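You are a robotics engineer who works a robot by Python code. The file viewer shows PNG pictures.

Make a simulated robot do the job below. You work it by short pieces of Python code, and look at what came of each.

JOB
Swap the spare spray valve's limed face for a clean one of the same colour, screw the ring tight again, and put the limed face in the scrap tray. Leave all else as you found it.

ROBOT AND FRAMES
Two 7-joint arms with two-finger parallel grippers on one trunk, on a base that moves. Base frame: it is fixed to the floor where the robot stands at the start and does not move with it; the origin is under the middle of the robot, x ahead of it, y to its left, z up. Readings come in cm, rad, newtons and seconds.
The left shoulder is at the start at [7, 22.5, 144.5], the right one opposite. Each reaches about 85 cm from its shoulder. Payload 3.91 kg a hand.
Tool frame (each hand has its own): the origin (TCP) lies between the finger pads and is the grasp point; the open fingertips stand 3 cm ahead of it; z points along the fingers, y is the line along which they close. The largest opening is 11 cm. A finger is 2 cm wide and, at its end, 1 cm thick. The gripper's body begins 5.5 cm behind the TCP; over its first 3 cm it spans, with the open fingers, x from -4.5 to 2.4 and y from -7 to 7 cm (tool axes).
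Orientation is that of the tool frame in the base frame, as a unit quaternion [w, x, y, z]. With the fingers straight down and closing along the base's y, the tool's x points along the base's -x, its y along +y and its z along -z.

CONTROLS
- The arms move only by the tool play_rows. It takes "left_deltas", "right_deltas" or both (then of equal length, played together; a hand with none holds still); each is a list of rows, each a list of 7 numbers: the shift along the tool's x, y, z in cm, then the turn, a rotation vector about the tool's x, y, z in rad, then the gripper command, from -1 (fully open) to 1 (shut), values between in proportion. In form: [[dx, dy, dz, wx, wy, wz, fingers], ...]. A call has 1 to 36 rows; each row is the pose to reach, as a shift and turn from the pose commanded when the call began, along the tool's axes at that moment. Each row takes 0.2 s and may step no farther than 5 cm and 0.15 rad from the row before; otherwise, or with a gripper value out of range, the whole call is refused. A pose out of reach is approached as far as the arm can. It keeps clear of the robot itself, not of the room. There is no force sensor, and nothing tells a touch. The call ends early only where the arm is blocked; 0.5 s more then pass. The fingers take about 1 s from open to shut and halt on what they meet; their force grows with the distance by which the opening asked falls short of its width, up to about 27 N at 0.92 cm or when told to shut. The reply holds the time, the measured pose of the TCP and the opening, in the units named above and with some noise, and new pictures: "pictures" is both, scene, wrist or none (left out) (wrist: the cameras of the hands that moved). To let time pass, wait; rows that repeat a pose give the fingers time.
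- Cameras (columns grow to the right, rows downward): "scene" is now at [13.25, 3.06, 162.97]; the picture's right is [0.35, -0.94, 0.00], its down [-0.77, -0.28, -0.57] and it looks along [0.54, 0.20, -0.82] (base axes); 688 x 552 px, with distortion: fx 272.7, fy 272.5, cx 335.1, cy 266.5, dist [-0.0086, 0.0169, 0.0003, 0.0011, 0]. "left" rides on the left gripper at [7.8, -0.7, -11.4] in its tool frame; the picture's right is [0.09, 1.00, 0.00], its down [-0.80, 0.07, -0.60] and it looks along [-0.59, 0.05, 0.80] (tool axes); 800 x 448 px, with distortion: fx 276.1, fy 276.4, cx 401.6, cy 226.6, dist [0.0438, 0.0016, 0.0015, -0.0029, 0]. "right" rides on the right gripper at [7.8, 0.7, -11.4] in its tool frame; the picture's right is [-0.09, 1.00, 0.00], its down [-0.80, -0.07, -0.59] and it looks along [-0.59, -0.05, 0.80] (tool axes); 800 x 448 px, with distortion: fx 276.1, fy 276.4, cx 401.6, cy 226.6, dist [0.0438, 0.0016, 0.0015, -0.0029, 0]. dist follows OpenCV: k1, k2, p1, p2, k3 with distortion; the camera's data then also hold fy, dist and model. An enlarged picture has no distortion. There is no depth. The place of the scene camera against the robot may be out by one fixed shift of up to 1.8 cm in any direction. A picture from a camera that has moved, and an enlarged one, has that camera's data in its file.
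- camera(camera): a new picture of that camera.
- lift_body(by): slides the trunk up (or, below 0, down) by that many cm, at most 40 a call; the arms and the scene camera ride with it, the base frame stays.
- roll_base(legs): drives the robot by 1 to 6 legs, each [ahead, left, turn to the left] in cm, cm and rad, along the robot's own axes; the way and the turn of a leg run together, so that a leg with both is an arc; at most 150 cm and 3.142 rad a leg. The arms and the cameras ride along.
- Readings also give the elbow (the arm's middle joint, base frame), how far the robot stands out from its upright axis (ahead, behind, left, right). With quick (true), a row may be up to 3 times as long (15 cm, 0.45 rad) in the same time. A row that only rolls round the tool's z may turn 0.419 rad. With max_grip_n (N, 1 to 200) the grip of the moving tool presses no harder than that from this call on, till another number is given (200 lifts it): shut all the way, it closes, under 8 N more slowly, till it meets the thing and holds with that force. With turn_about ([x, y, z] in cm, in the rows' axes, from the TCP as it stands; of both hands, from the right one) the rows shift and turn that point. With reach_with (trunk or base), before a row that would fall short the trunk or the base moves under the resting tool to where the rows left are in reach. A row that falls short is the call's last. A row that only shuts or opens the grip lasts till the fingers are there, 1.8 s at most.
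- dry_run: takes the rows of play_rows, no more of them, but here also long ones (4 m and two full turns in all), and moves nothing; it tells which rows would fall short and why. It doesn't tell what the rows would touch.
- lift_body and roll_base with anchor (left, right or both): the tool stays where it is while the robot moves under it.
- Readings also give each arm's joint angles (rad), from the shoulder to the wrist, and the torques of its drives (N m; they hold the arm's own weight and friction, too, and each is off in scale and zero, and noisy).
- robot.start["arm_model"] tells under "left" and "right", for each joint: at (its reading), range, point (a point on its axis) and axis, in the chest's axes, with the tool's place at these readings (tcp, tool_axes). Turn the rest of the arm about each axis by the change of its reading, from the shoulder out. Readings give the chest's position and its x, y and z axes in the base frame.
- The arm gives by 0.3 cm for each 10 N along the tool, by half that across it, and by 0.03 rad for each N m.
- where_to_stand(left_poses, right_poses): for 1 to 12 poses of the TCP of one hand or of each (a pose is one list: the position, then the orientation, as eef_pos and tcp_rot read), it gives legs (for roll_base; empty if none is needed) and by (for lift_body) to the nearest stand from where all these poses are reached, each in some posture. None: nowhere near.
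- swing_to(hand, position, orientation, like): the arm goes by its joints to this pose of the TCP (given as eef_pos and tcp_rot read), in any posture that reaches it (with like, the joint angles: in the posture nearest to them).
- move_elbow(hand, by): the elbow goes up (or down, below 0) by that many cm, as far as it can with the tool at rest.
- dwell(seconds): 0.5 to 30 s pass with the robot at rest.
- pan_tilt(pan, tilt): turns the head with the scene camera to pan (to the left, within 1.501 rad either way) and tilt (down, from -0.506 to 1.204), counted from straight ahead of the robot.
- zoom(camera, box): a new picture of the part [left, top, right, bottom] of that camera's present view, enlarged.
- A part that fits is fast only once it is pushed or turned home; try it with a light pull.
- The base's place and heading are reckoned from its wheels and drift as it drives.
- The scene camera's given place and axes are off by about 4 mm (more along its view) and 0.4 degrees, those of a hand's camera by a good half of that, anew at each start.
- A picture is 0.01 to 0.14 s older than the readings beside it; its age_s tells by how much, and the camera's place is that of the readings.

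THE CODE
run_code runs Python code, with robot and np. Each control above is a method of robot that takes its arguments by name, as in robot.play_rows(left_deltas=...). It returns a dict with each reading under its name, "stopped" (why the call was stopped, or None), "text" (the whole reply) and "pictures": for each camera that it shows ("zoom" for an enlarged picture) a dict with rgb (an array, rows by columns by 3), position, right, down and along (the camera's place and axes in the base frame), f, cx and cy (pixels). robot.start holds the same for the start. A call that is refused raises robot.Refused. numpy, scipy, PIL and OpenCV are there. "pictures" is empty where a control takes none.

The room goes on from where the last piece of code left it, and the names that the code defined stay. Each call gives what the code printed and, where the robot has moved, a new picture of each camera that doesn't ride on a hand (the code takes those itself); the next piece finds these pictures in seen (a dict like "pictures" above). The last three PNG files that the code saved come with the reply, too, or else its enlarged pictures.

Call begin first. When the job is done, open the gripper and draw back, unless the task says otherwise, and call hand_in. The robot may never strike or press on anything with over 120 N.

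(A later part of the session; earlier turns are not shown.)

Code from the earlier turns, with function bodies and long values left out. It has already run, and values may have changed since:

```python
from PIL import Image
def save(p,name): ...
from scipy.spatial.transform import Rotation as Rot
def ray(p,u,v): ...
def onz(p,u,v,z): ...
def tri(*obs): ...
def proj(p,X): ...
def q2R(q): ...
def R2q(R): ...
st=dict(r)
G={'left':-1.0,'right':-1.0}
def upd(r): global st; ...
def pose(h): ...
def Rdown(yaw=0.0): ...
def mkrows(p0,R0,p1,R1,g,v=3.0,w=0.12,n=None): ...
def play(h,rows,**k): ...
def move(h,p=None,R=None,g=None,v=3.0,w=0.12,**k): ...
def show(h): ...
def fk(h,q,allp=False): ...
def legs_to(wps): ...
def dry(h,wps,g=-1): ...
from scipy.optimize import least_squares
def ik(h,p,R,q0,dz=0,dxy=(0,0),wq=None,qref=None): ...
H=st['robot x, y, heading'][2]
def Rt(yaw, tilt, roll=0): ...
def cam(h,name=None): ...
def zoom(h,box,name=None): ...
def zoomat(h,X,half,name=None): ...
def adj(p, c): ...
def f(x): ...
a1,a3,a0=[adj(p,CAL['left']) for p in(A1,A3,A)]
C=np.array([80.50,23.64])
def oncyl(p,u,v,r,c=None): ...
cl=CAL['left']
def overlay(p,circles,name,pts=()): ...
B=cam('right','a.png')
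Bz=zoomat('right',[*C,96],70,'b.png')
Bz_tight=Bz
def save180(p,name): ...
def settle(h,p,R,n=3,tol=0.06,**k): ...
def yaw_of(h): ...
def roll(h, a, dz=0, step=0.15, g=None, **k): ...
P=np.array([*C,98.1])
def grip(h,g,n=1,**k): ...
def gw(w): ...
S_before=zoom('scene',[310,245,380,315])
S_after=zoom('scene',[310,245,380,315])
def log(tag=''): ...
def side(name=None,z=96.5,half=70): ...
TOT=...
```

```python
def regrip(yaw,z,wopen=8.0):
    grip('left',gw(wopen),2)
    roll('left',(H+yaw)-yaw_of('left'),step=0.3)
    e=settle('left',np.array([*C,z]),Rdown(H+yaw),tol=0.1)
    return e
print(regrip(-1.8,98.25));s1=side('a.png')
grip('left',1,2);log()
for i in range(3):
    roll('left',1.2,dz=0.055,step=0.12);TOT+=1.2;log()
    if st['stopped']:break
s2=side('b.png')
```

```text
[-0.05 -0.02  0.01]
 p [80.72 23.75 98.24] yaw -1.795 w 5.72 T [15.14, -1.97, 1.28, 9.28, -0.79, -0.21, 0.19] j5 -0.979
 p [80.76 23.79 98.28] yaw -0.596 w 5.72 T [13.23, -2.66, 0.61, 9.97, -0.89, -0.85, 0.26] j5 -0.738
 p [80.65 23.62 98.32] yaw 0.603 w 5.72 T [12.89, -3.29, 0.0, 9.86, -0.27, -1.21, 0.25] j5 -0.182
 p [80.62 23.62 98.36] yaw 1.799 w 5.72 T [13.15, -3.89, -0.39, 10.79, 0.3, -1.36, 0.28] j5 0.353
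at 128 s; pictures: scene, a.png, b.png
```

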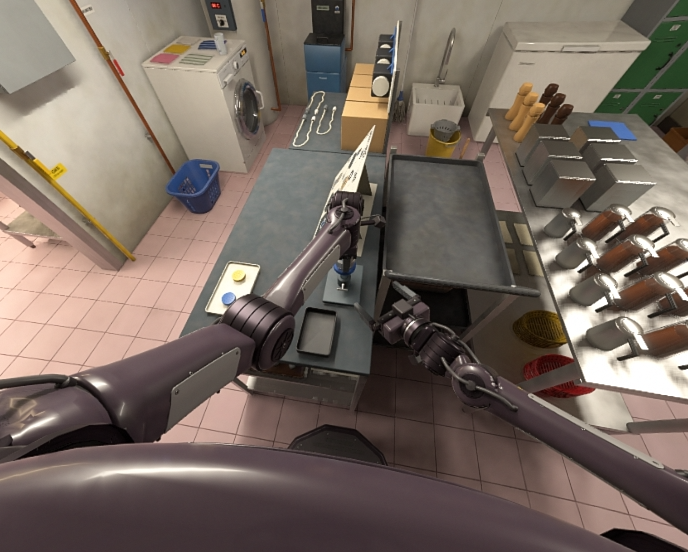

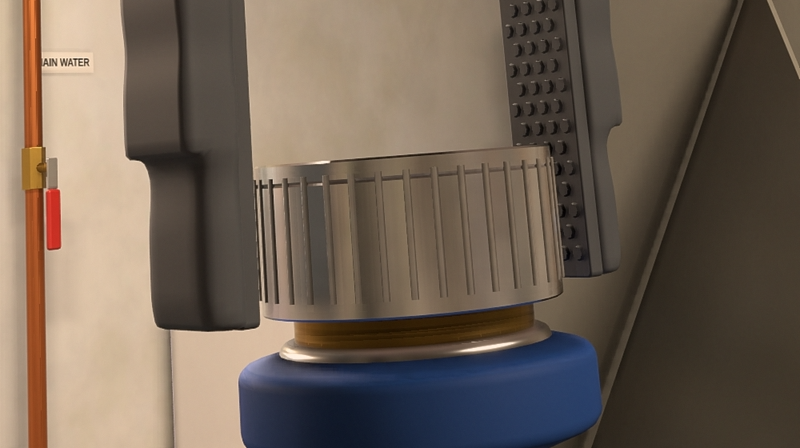

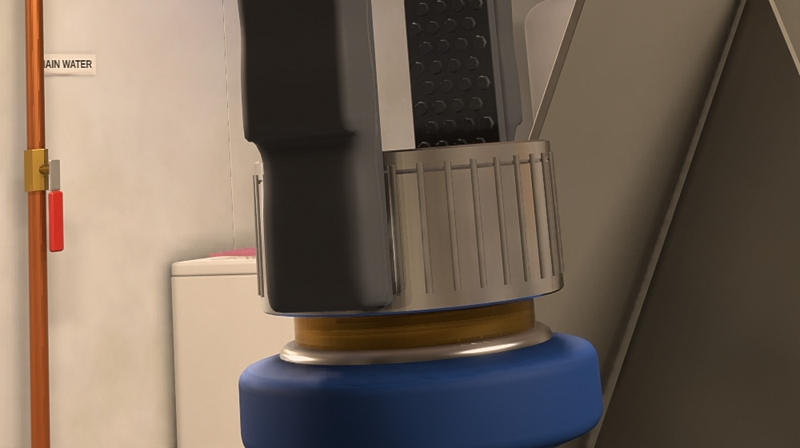

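```python
def shift(h,d,n=1,hold=0,**k):
    R=pose(h)[1];v=R.T@np.array(d,float)
    rows=[[*map(float,v*(i+1)/n),0,0,0,G[h]] for i in range(n)]
    return play(h,rows+rows[-1:]*hold,**k)
shift('left',[0,0,0.25],2,1);log('pull');s3=side('a.png')
shift('left',[0,0,-0.25],2,1);log('back')
```

```text
pull p [80.62 23.62 98.36] yaw 1.801 w 5.72 T [15.69, -5.3, -0.35, 13.69, 0.05, -1.02, 0.27] j5 0.356
back p [80.62 23.62 98.36] yaw 1.801 w 5.72 T [13.73, -4.79, -0.62, 11.26, -0.13, -1.05, 0.25] j5 0.354
at 130 s; pictures: scene, a.png
```

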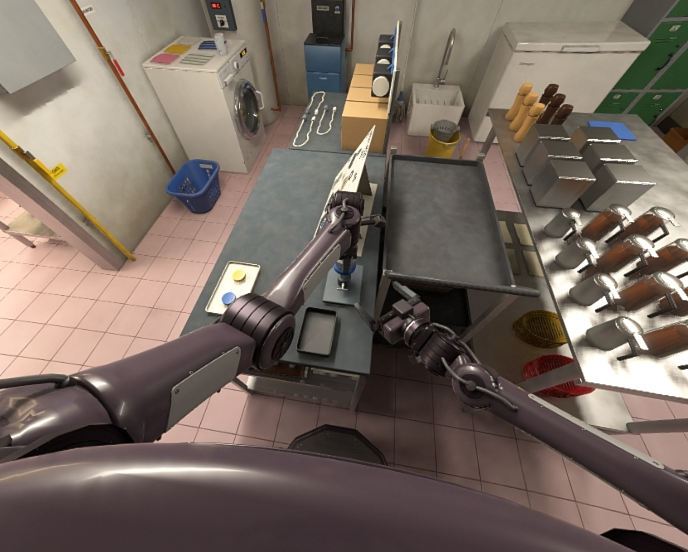

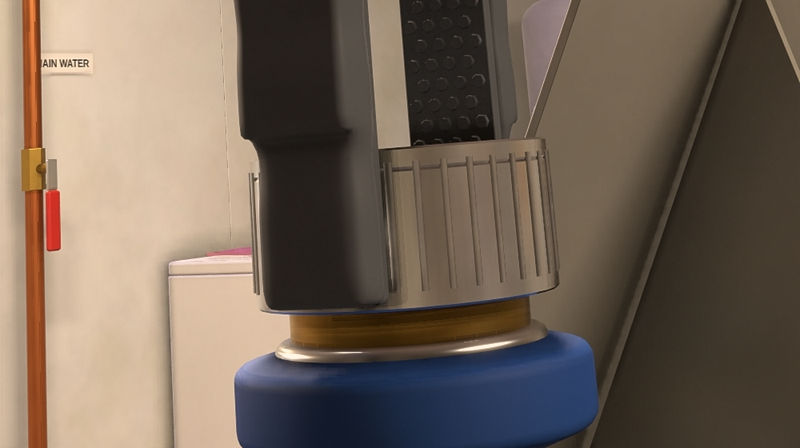

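```python
print(regrip(-1.8,98.4))
grip('left',1,2);log()
for i in range(3):
    roll('left',1.2,dz=0.055,step=0.12);TOT+=1.2;log()
    if st['stopped']:break
s4=side('a.png')
shift('left',[0,0,0.25],2,1);log('pull');s5=side('b.png');print(TOT)
```

```text
[ 0.09 -0.01  0.04]
 p [80.67 23.58 98.35] yaw -1.798 w 5.74 T [16.1, -1.3, 1.32, 10.13, -0.52, -0.08, 0.16] j5 -0.981
 p [80.68 23.59 98.39] yaw -0.591 w 5.74 T [14.73, -1.82, 1.02, 10.77, -0.49, -0.68, 0.25] j5 -0.785
 p [80.71 23.73 98.43] yaw 0.603 w 5.74 T [14.5, -2.95, 0.2, 12.86, -0.09, -0.84, 0.27] j5 -0.258
 p [80.7  23.73 98.47] yaw 1.805 w 5.74 T [13.44, -3.88, -0.45, 12.03, 0.09, -1.12, 0.26] j5 0.374
pull p [80.7  23.73 98.47] yaw 1.805 w 5.74 T [14.33, -3.74, -0.6, 12.25, 0.24, -1.28, 0.25] j5 0.375
10.849999999999998
at 144 s; pictures: scene, a.png, b.png
```

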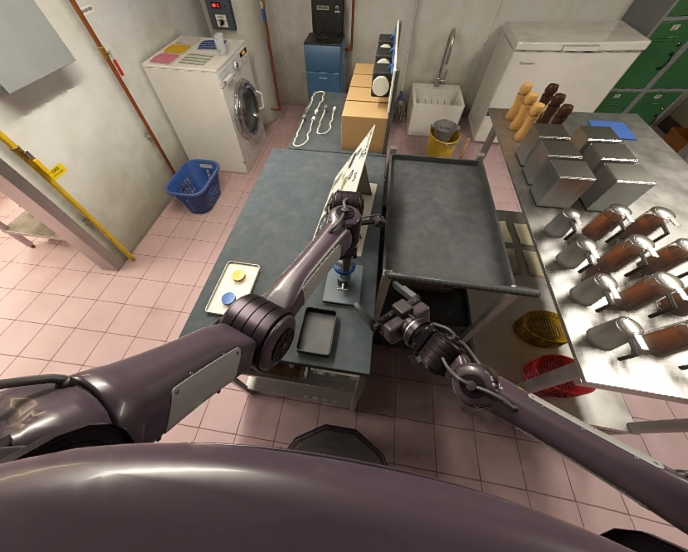

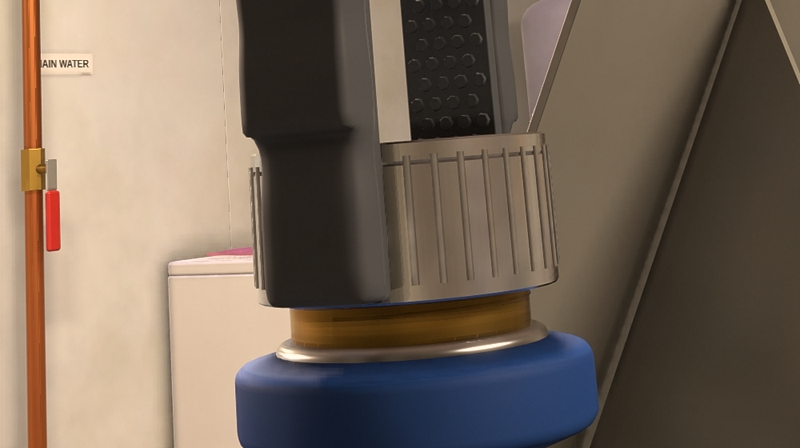

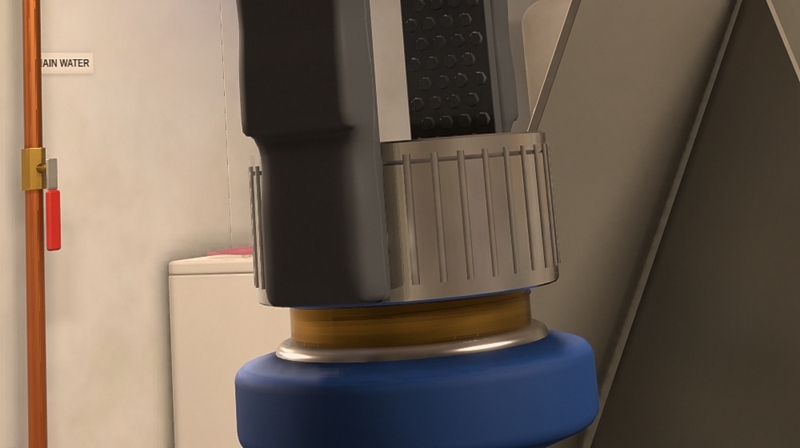

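```python
shift('left',[0,0,-0.25],2,1);log('back')
print(regrip(-1.8,98.5))
grip('left',1,2);log()
for i in range(3):
    roll('left',1.2,dz=0.045,step=0.12);TOT+=1.2;log()
    if st['stopped']:break
s4=side('a.png')
shift('left',[0,0,0.35],2,1);log('pull');s5=side('b.png');print(TOT)
```

```text
back p [80.7  23.73 98.47] yaw 1.805 w 5.74 T [13.53, -3.45, -0.69, 12.25, 0.27, -1.13, 0.18] j5 0.375
[ 0.05  0.   -0.02]
 p [80.52 23.66 98.48] yaw -1.797 w 5.73 T [15.01, -1.44, 0.88, 9.21, -0.32, -0.25, 0.22] j5 -0.983
 p [80.53 23.68 98.52] yaw -0.591 w 5.73 T [14.76, -1.65, 1.04, 10.34, -0.35, -0.68, 0.23] j5 -0.789
 p [80.72 23.65 98.71] yaw 0.606 w 5.73 T [12.93, -1.72, 0.25, 10.47, -0.11, -1.03, 0.26] j5 -0.312
 p [80.71 23.65 98.75] yaw 1.804 w 5.73 T [13.24, -3.68, -0.12, 10.29, 0.1, -0.77, 0.26] j5 0.321
pull p [80.71 23.65 98.75] yaw 1.805 w 5.73 T [14.57, -4.28, -0.63, 13.1, 0.13, -1.26, 0.17] j5 0.328
14.449999999999996
at 160 s; pictures: scene, a.png, b.png
```

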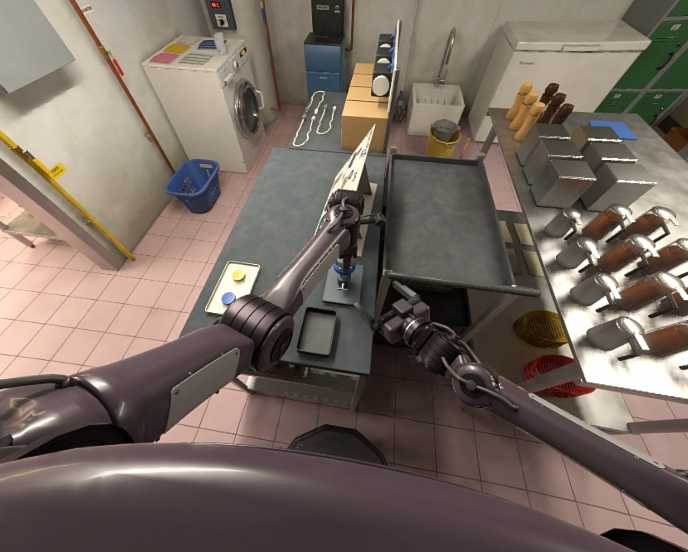

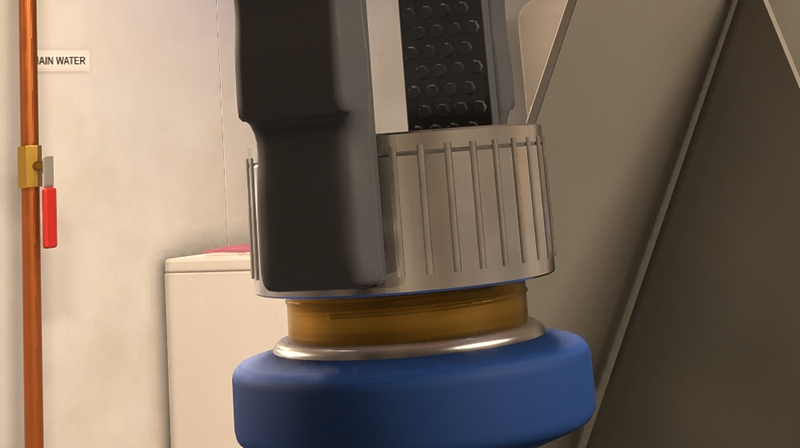

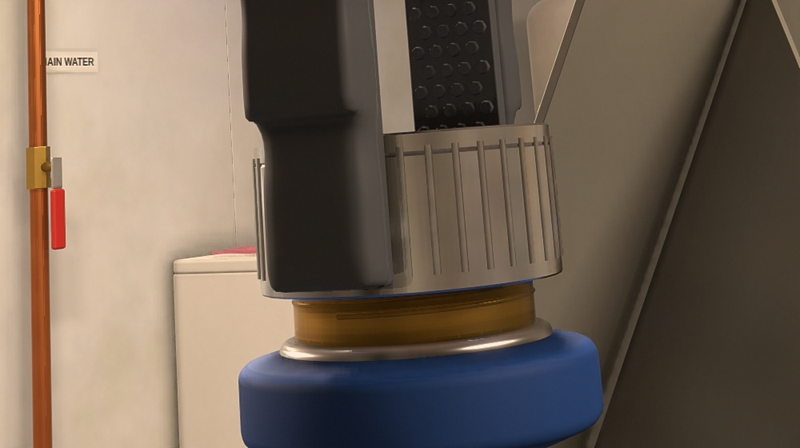

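```python
shift('left',[0,0,-0.35],2,1);log('back')
def stroke_up(z):
    global TOT
    print(regrip(-1.8,z))
    grip('left',1,2);log()
    for i in range(3):
        roll('left',1.2,dz=0.045,step=0.12);TOT+=1.2;log()
        if st['stopped']:break
    side('a.png');z0=pose('left')[0][2]
    shift('left',[0,0,0.35],2,1);log('pull');side('b.png');print(TOT)
    return pose('left')[0][2]-z0
print(stroke_up(98.7))
```

```text
back p [80.71 23.65 98.75] yaw 1.805 w 5.73 T [12.36, -4.1, -0.47, 11.07, -0.05, -1.14, 0.25] j5 0.326
[0.03 0.12 0.15]
 p [80.61 23.6  98.85] yaw -1.805 w 5.74 T [14.92, -1.79, 1.15, 8.86, -0.81, -0.3, 0.19] j5 -1.007
 p [80.64 23.63 98.89] yaw -0.612 w 5.74 T [12.19, -2.32, 0.83, 8.6, -0.84, -0.72, 0.24] j5 -0.784
 p [80.62 23.74 98.96] yaw 0.59 w 5.74 T [11.87, -3.17, 0.45, 10.43, -0.34, -1.29, 0.25] j5 -0.246
 p [80.59 23.74 99.  ] yaw 1.787 w 5.74 T [12.35, -3.94, -0.08, 9.15, 0.13, -1.03, 0.22] j5 0.382
pull p [80.59 23.74 99.  ] yaw 1.789 w 5.74 T [13.78, -3.57, -0.56, 12.58, 0.26, -1.46, 0.2] j5 0.389
18.049999999999994
0.0
at 177 s; pictures: scene, a.png, b.png
```

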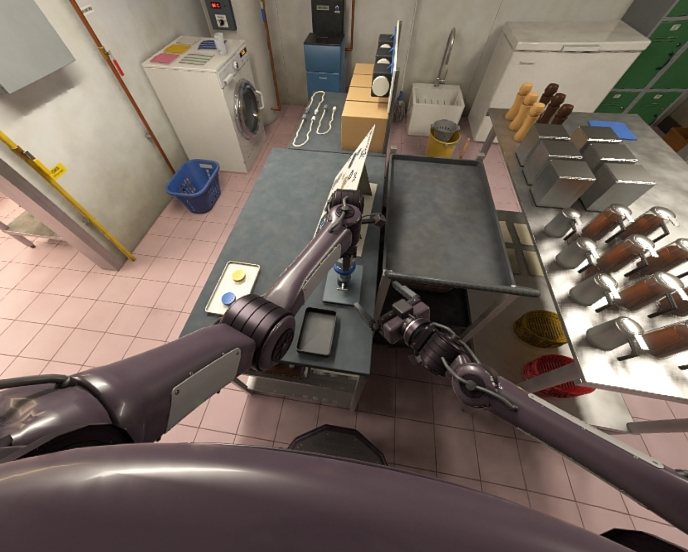

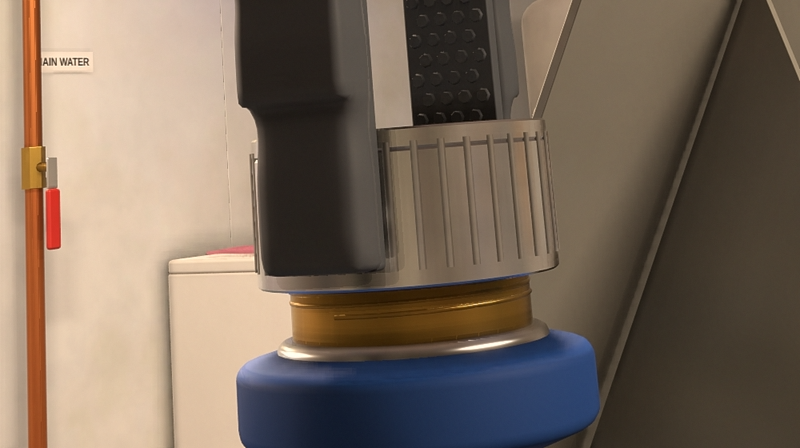

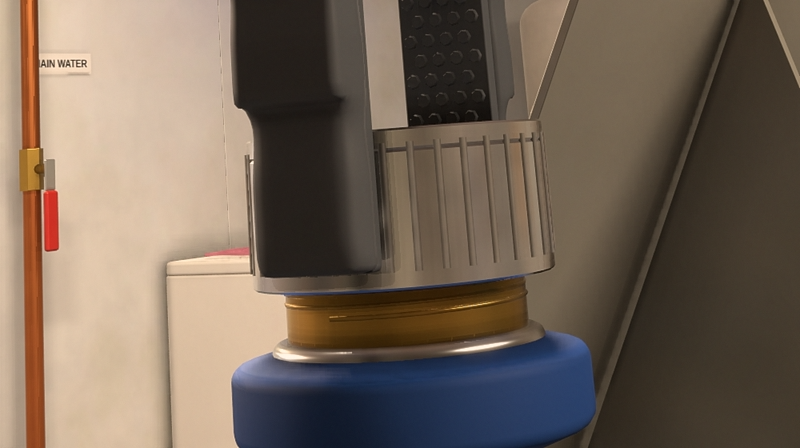

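```python
shift('left',[0,0,-0.35],2,1);log('back')
print(stroke_up(98.8))
```

```text
back p [80.59 23.74 99.  ] yaw 1.789 w 5.74 T [12.66, -3.49, -0.04, 9.66, 0.09, -1.22, 0.28] j5 0.387
[ 0.16 -0.04 -0.03]
 p [80.67 23.58 98.77] yaw -1.798 w 5.7 T [17.16, -0.52, 1.33, 11.28, 0.26, -0.11, 0.15] j5 -0.986
 p [80.58 23.48 98.99] yaw -0.594 w 5.69 T [14.93, -3.28, 0.61, 11.84, -0.35, -0.16, 0.21] j5 -0.744
 p [80.67 23.66 99.1 ] yaw 0.606 w 5.69 T [14.13, -4.09, 0.31, 11.32, -0.25, -0.48, 0.16] j5 -0.187
 p [80.47 23.59 99.09] yaw 1.804 w 5.71 T [14.75, -2.77, -0.32, 11.52, 0.15, -0.31, 0.22] j5 0.36
pull p [80.69 23.65 99.31] yaw 1.799 w 5.71 T [14.78, -3.53, -0.21, 12.61, -0.13, -0.07, 0.21] j5 0.361
21.64999999999999
0.21999999999999886
at 194 s; pictures: scene, a.png, b.png
```

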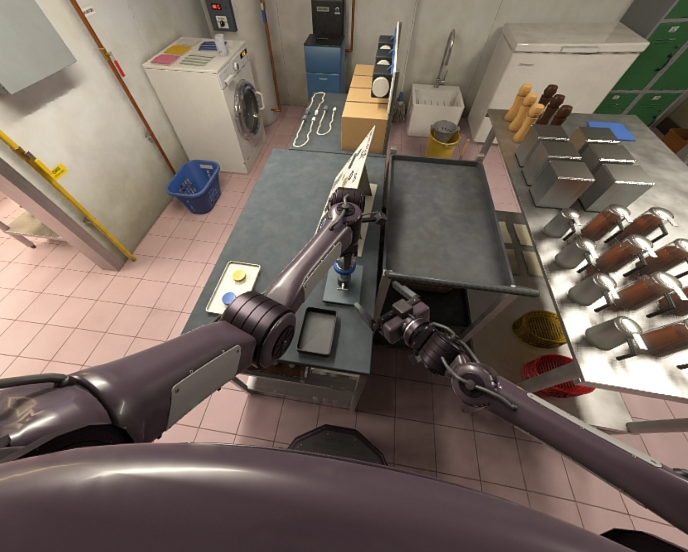

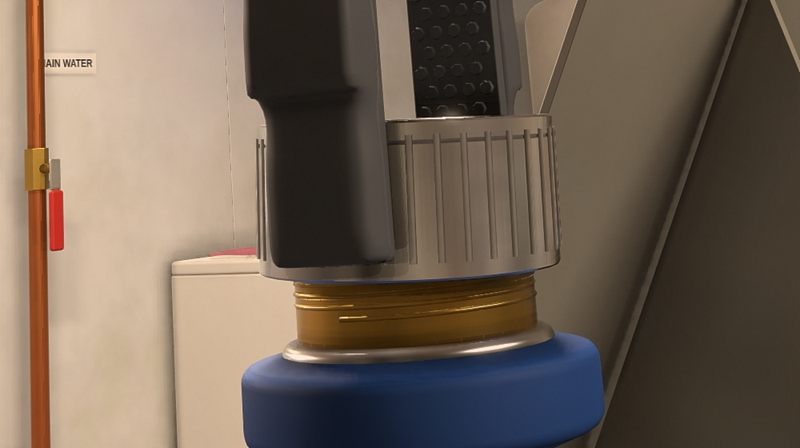

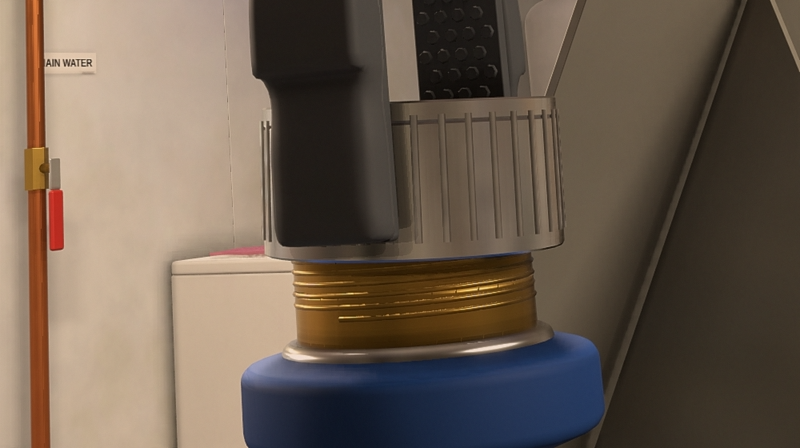

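```python
shift('left',[0,0,1.0],5);log();side('a.png',97.5,80)
shift('left',[0,0,3.0],8);log();side('b.png',98.5,90)
Zs=zoom('scene',[325,235,370,290],'c.png')
```

```text
p [ 80.65  23.72 100.45] yaw 1.799 w 5.71 T [15.51, -3.87, -0.09, 12.59, -0.23, -0.06, 0.21] j5 0.374
 p [ 80.66  23.64 103.51] yaw 1.799 w 5.71 T [15.36, -2.85, -0.06, 12.26, -0.09, -0.12, 0.2] j5 0.398
at 197 s; pictures: scene, a.png, b.png, c.png
```

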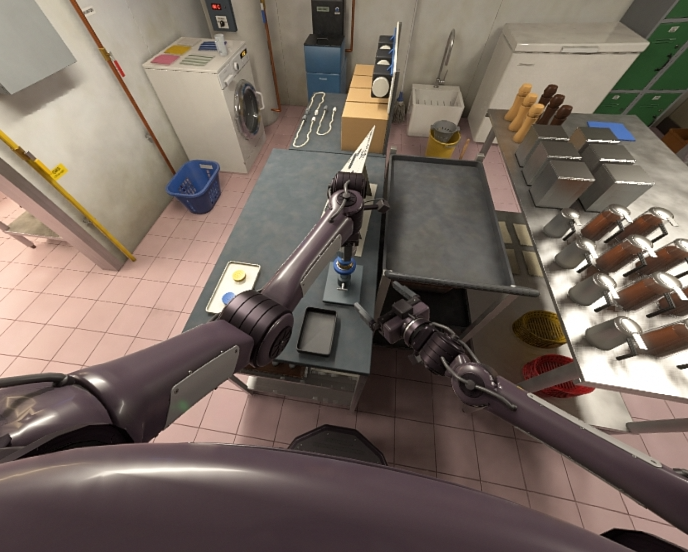

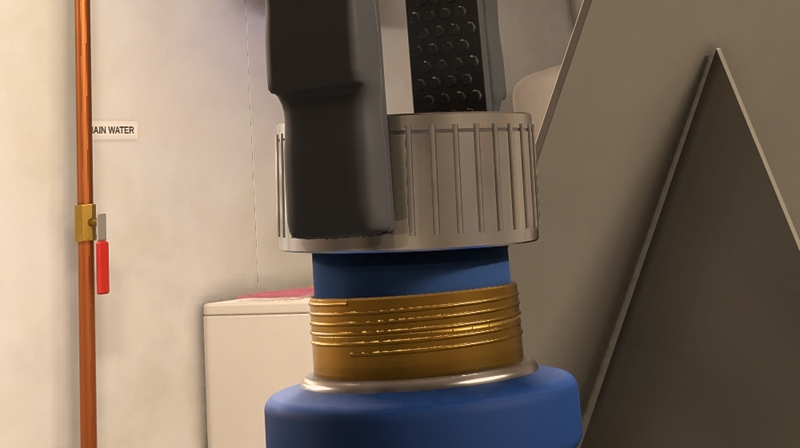

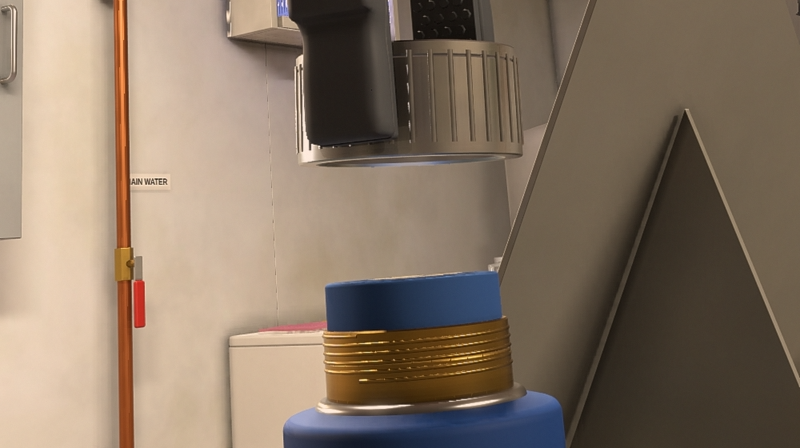

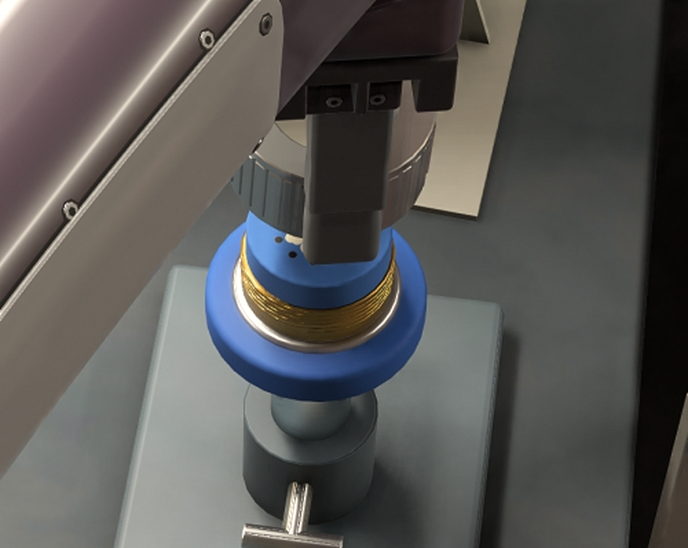

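```python
Bz_face=side(None,96.5,70)
move('left',[75,39,103.3],Rdown(H+1.8),v=2);show('left')
move('left',[68,42.5,93],Rdown(H+1.8),v=2);show('left')
T1=cam('left','a.png')
move('left',[68,42.5,92],Rdown(H),v=2);show('left')
T2=cam('left','b.png')
T3=cam('right','c.png')
```

```text
left pos [75.01, 39.13, 103.23] q [-0.001, 0.844, -0.537, 0.0] w 5.71 J [0.543, 0.002, -0.119, 1.199, 0.368, -1.745, 1.532] T [14.18, -0.26, 0.24, 12.25, -0.04, -0.04, 0.21]
left pos [67.99, 42.23, 93.2] q [-0.001, 0.844, -0.537, 0.0] w 5.71 J [0.307, -0.003, 0.023, 1.243, 0.353, -1.543, 1.422] T [11.91, 1.19, -0.32, 12.36, 0.03, -0.16, 0.22]
move err [-0.17  0.29 -0.34] 0.007063028226779549
left pos [67.83, 42.79, 91.66] q [0.001, -0.107, 0.994, -0.002] w 5.71 J [0.337, 0.084, 0.119, 1.161, -0.578, -1.489, 0.436] T [11.67, 1.53, 0.55, 11.88, -0.09, -0.08, 0.17]
at 205 s; pictures: scene, a.png, b.png, c.png
```

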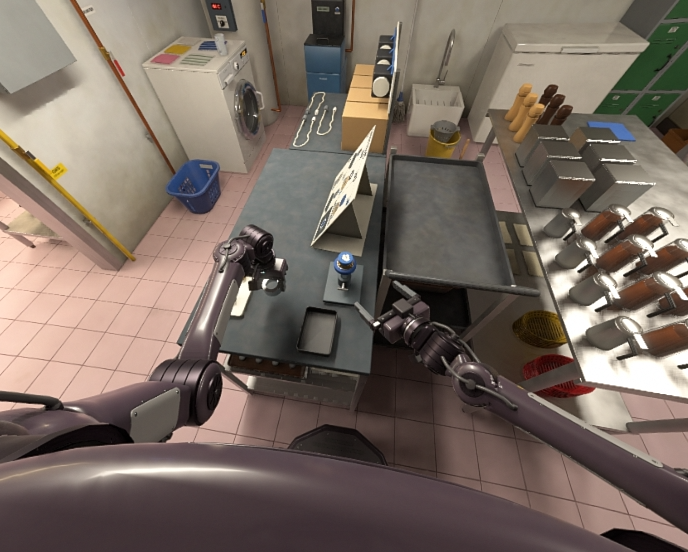

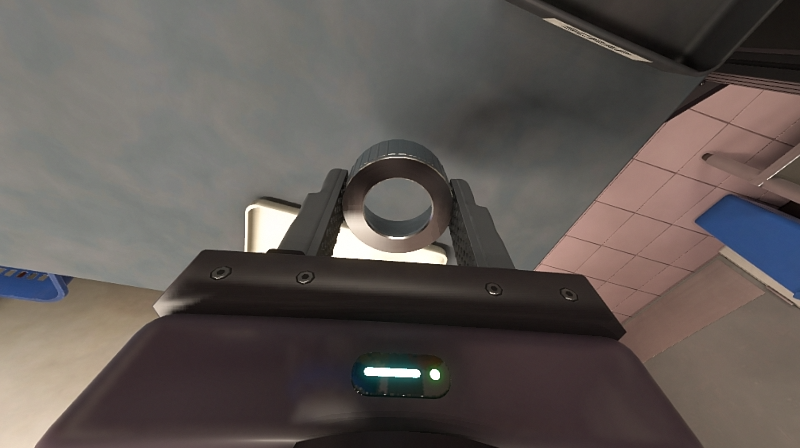

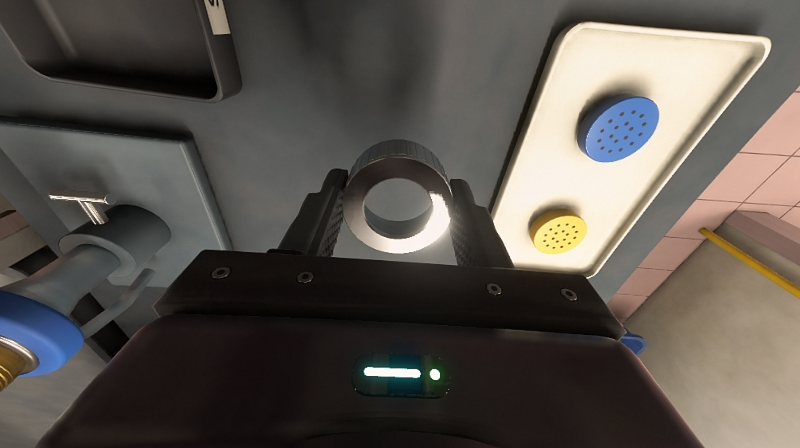

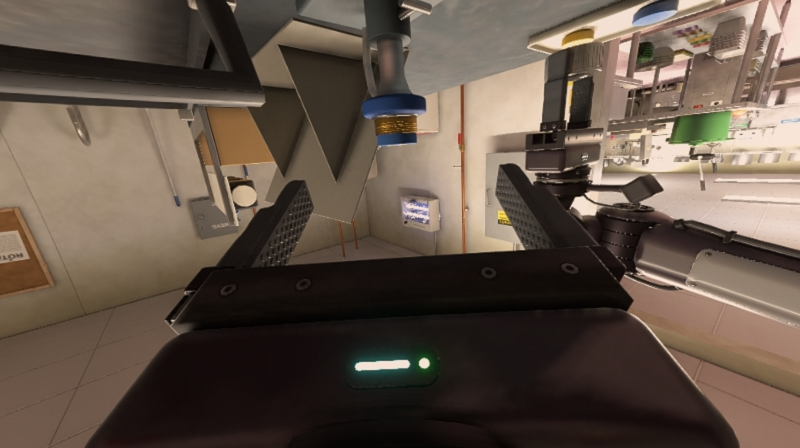

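```python
t2=adj(T2,cl)
print('yellow',tri((t2,561,235),(a0,568,86),(a1,731,122)))
print('plate nl',tri((t2,184,141),(a1,457,41),(a3,349,32)))
print('blue',onz(t2,624,131,83.9))
print(settle('left',np.array([68,42.5,87.0]),Rdown(H),n=2,tol=0.15));log()
for i in range(10):
    z0=pose('left')[0][2]
    shift('left',[0,0,-0.3],1,1);log()
    if z0-pose('left')[0][2]<0.08 and i>1:break
cam('left','a.png');save180(zoomat('right',[68,42.5,84],80),'b.png')
```

```text
yellow (array([70.381, 58.602, 83.47 ]), [0.12, 0.04, 0.16])
plate nl (array([71.612, 27.745, 82.974]), [0.06, 0.05, 0.11])
blue [61.41  56.706 83.9  ]
[0.22 0.04 0.05]
 p [68.22 42.54 87.05] yaw -0.003 w 5.71 T [12.06, 2.17, 0.94, 12.02, -0.1, -0.11, 0.11] j5 -0.496
 p [68.23 42.56 86.81] yaw -0.001 w 5.71 T [12.1, 2.51, 0.86, 11.78, -0.08, -0.06, 0.18] j5 -0.489
 p [68.08 42.48 86.55] yaw -0.003 w 5.71 T [12.29, 2.34, 0.6, 11.41, 0.03, -0.05, 0.14] j5 -0.483
 p [68.15 42.59 86.11] yaw -0.003 w 5.71 T [11.93, 2.25, 1.22, 12.44, -0.17, -0.09, 0.15] j5 -0.478
 p [68.05 42.44 85.77] yaw -0.003 w 5.71 T [11.8, 2.32, 0.57, 11.75, 0.03, -0.06, 0.19] j5 -0.475
 p [68.09 42.51 85.58] yaw -0.003 w 5.71 T [12.0, 2.17, 0.94, 11.54, -0.09, -0.12, 0.15] j5 -0.469
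 p [68.12 42.52 85.34] yaw -0.003 w 5.74 T [10.93, 2.26, 0.81, 9.96, -0.05, -0.06, 0.16] j5 -0.464
 p [68.06 42.54 85.31] yaw -0.003 w 5.72 T [8.89, 2.58, 0.85, 6.92, -0.09, -0.1, 0.12] j5 -0.461
at 211 s; pictures: scene, a.png, b.png
```

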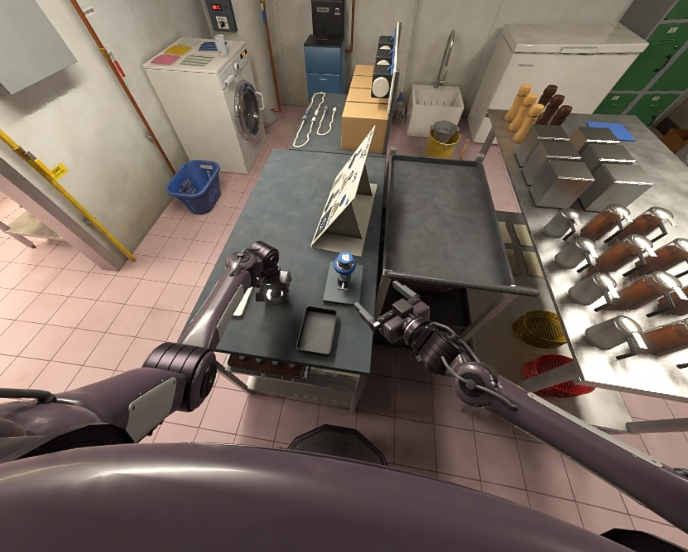

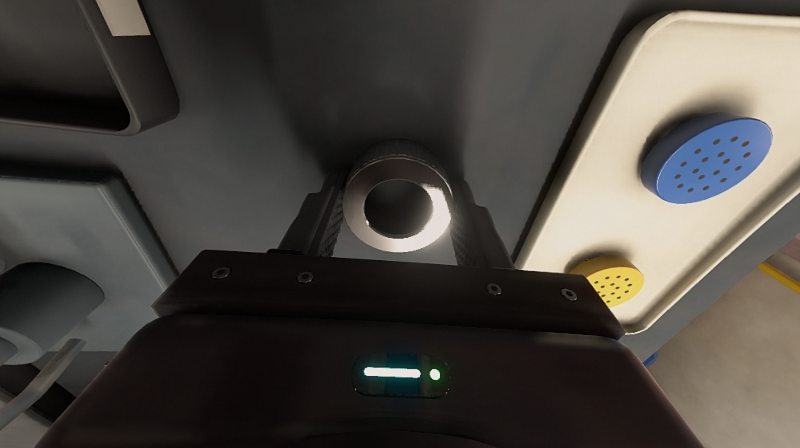

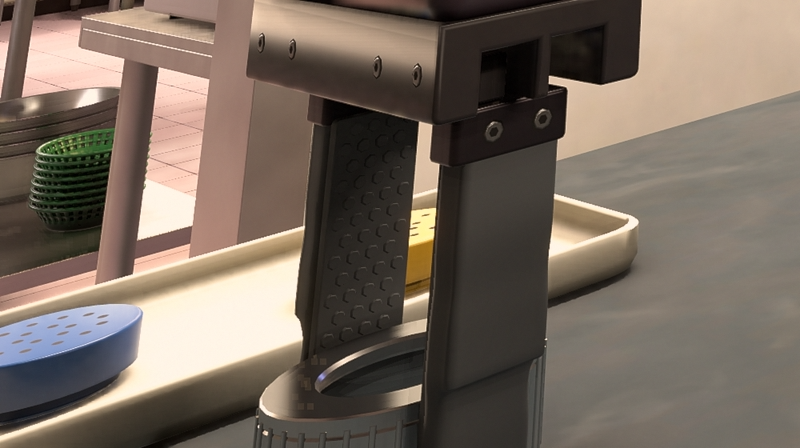

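```python
shift('left',[0,0,0.3],1,1);log()
grip('left',gw(8.5),3);log()
RING=np.array([68.1,42.5])
move('left',[68.1,42.5,92],Rdown(H),v=1.5);T4=cam('left','a.png')
move('left',[76,40,99],Rdown(H),v=2);show('left')
move('left',[79,33,102],Rdown(H),v=2);show('left')
move('left',[*C,102],Rdown(H),v=2);print(settle('left',np.array([*C,102]),Rdown(H),tol=0.1));show('left')
F1=zoomat('left',[*C,96.5],80,'b.png');side('c.png')
```

```text
p [68.05 42.54 85.31] yaw -0.003 w 5.72 T [10.23, 2.51, 0.6, 10.2, 0.03, -0.29, 0.2] j5 -0.464
 p [68.21 42.53 85.17] yaw -0.003 w 8.5 T [11.96, 1.79, 0.69, 11.03, -0.06, -0.1, 0.15] j5 -0.461
left pos [76.06, 40.24, 99.03] q [0.003, -0.103, 0.995, 0.0] w 8.5 J [0.602, 0.026, 0.066, 0.997, -0.501, -1.595, 0.424] T [13.79, 1.31, 0.31, 12.42, -0.13, -0.03, 0.21]
left pos [78.8, 33.02, 101.91] q [-0.003, -0.103, 0.995, -0.001] w 8.5 J [0.672, -0.072, -0.033, 0.965, -0.428, -1.646, 0.492] T [14.22, -0.62, 0.13, 12.2, -0.19, -0.11, 0.14]
[-0.02  0.02 -0.08]
left pos [80.48, 23.66, 101.92] q [0.0, -0.104, 0.995, -0.003] w 8.5 J [0.726, -0.185, -0.183, 0.853, -0.325, -1.595, 0.579] T [14.3, -3.05, 0.18, 12.36, -0.19, -0.08, 0.17]
at 222 s; pictures: scene, a.png, b.png, c.png
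```

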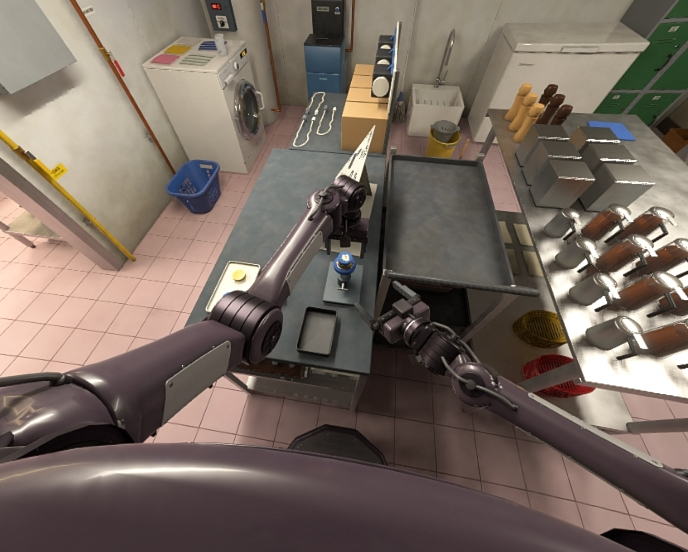

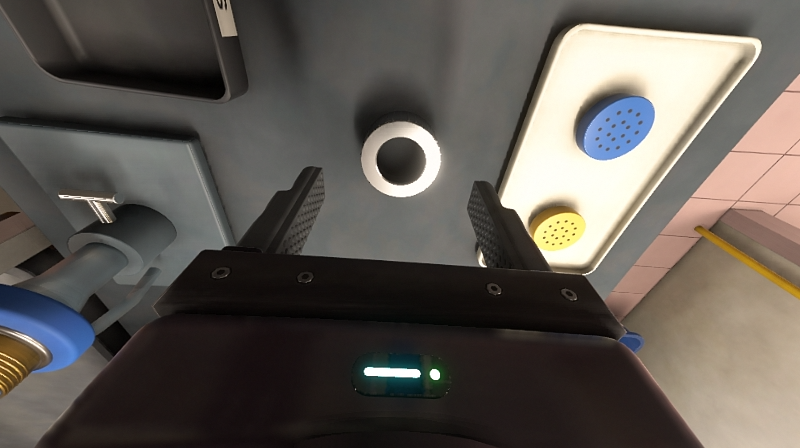

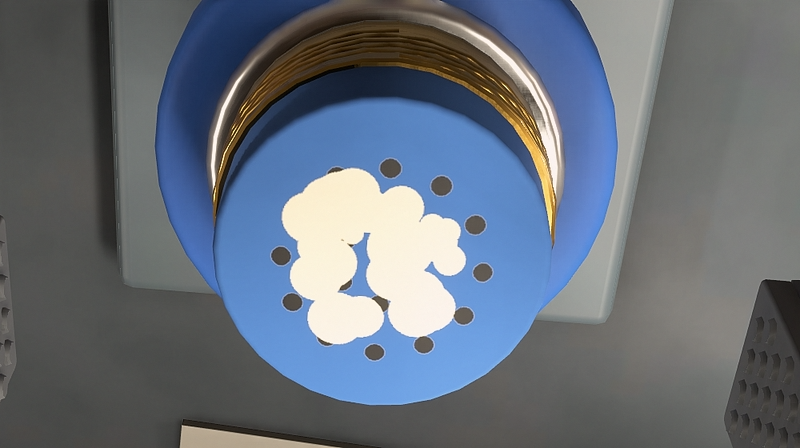

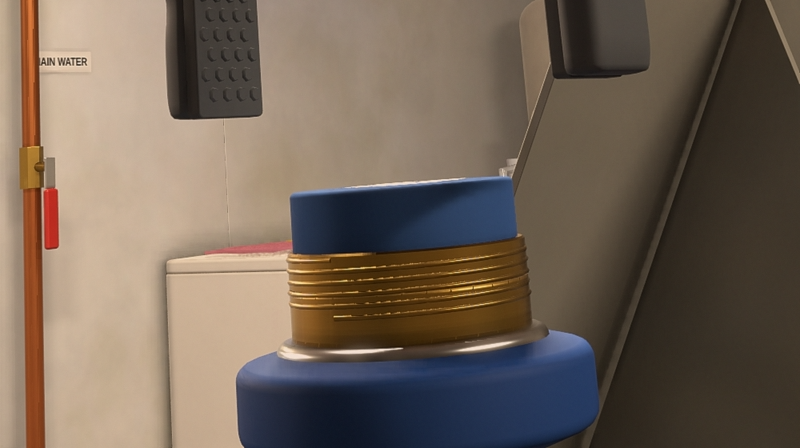

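```python
def fitc(p,pts,z):
    X=np.array([onz(p,u,v,z)[:2] for u,v in pts])
    s=least_squares(lambda x:np.linalg.norm(X-x[:2],axis=1)-x[2],[*X.mean(0),2]);return s.x,np.abs(s.fun).max()
print(fitc(adj(F1,cl),[(215,260),(552,262),(380,405),(380,96),(262,358),(500,363)],97.07))
grip('left',gw(6.5),2)
P=np.array([*C,99.25]);move('left',P,Rdown(H),v=1.0);print(settle('left',P,Rdown(H),tol=0.08));side('a.png')
grip('left',1,3,max_grip_n=12);log();side('b.png')
F2=zoomat('left',[*C,96.5],80,'c.png');PF_seat=pose('left')
```

```text
(array([80.487, 23.688,  2.186]), np.float64(0.006835212169966187))
[ 0.04 -0.15 -0.12]
 p [80.41 23.71 99.17] yaw 0.005 w 4.25 T [14.96, -2.33, 0.34, 11.77, -0.06, -0.1, 0.2] j5 -0.298
at 228 s; pictures: scene, a.png, b.png, c.png
```

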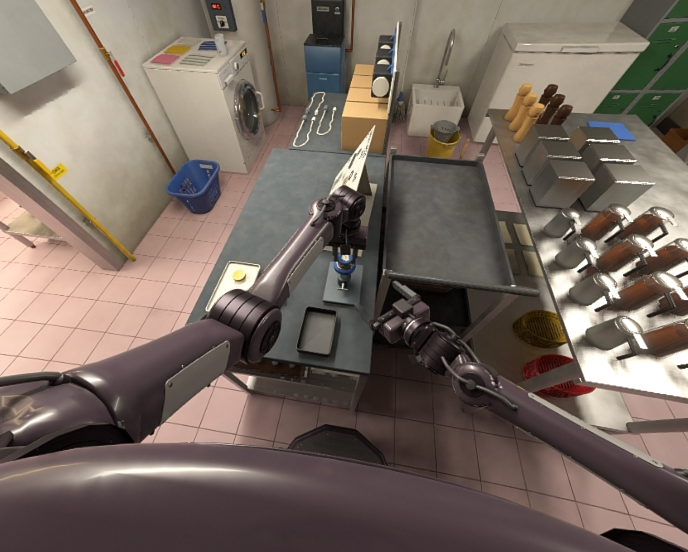

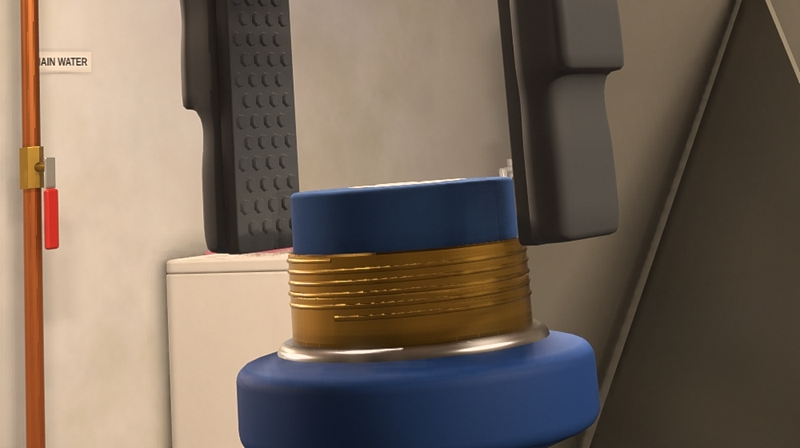

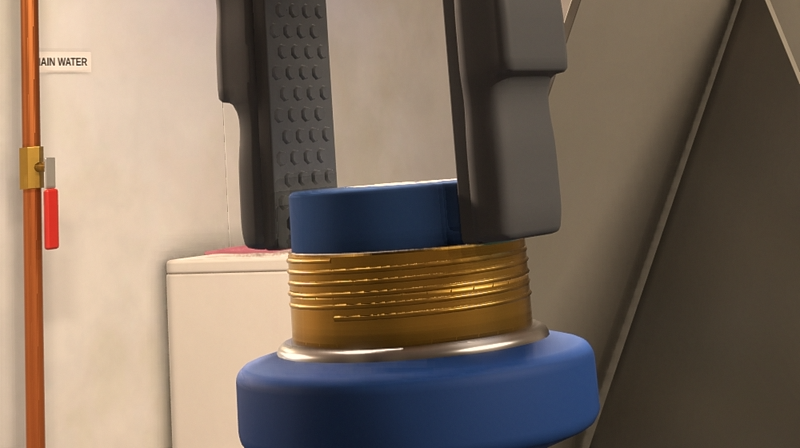

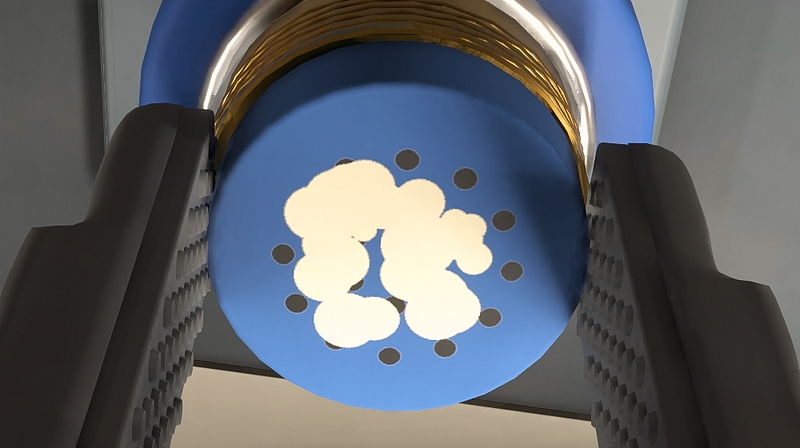

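```python
shift('left',[0,0,1.0],6);log();side('a.png',97,70)
shift('left',[0,0,2.0],5);log();side('b.png',97.5,70)
F3=zoomat('left',[*C,96],80,'c.png')
```

```text
p [ 80.5   23.63 100.17] yaw 0.005 w 4.25 T [14.91, -3.19, 0.47, 11.91, -0.09, -0.13, 0.16] j5 -0.304
 p [ 80.36  23.73 102.16] yaw 0.005 w 4.25 T [14.79, -2.91, 0.19, 11.74, 0.01, -0.2, 0.15] j5 -0.314
at 231 s; pictures: scene, a.png, b.png, c.png
```

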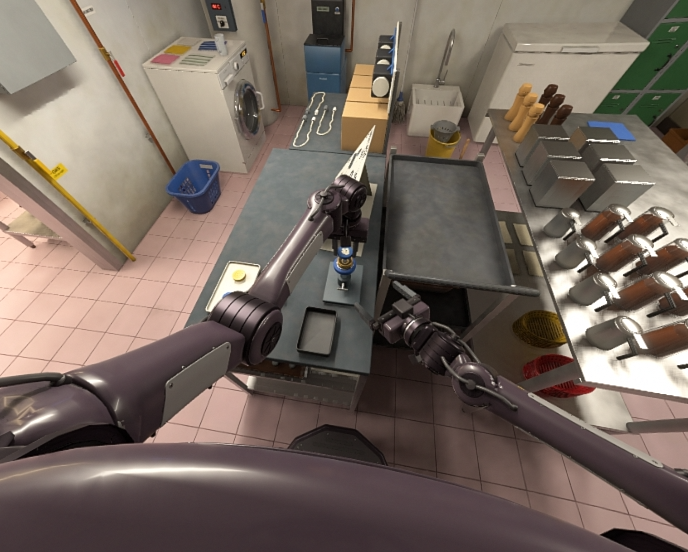

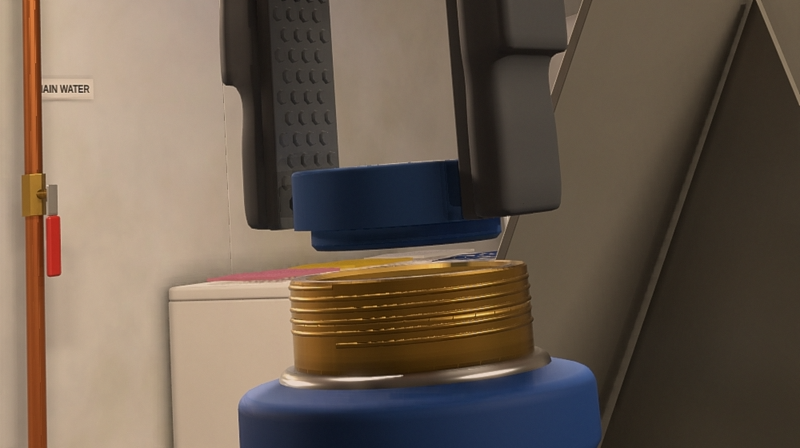

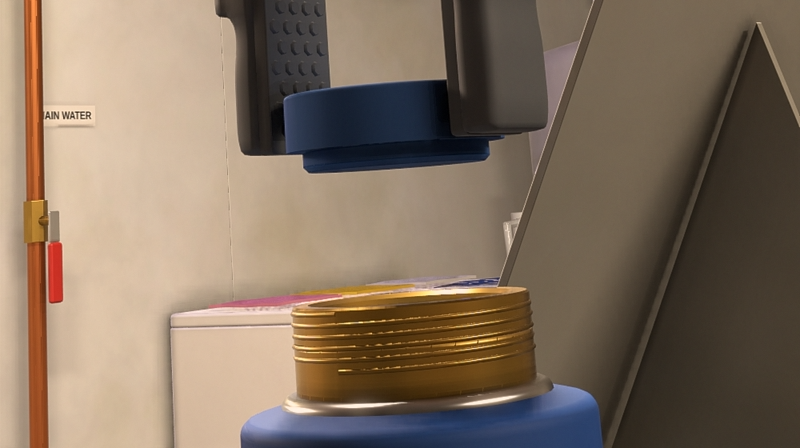

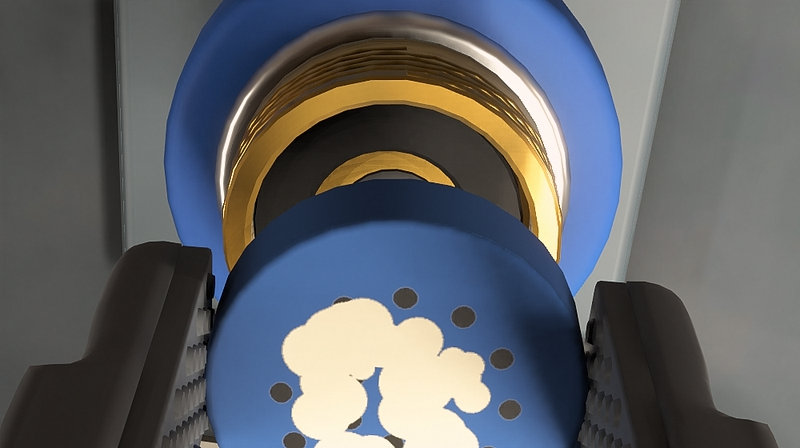

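```python
move('left',[79.5,24.5,101.8],Rdown(H-1.57));show('left')
move('left',[72,27,101],Rdown(H-1.57),v=2);show('left')
move('left',[62,26,92],Rdown(H-1.57),v=2);show('left')
T5=cam('left','a.png');Zs=zoom('scene',[325,240,365,290],'b.png')
```

```text
left pos [79.64, 24.41, 101.83] q [0.0, 0.631, 0.776, -0.001] w 4.25 J [0.873, -0.106, -0.206, 0.649, -1.065, -1.466, -0.298] T [15.78, -2.1, 0.86, 11.25, -0.19, -0.16, 0.17]
STOPPED stopped in row 5 (left hand): the arm was blocked (arm near the robot's body); the commanded pose is now the measured one
move err [ 1.99 -0.49 -0.08] 0.004632338679086368
left pos [73.99, 26.51, 100.92] q [-0.001, 0.629, 0.778, -0.002] w 4.25 J [0.595, -0.161, 0.045, 1.03, -1.246, -1.737, -0.278] T [12.98, -2.36, -0.25, 11.47, -0.2, -0.14, 0.23]
left pos [61.84, 25.97, 92.07] q [0.0, 0.629, 0.778, -0.002] w 4.25 J [0.178, 0.002, -0.136, 1.386, -1.206, -1.543, -0.232] T [9.49, -1.49, 0.39, 10.96, -0.21, -0.17, 0.19]
at 238 s; pictures: scene, a.png, b.png
```

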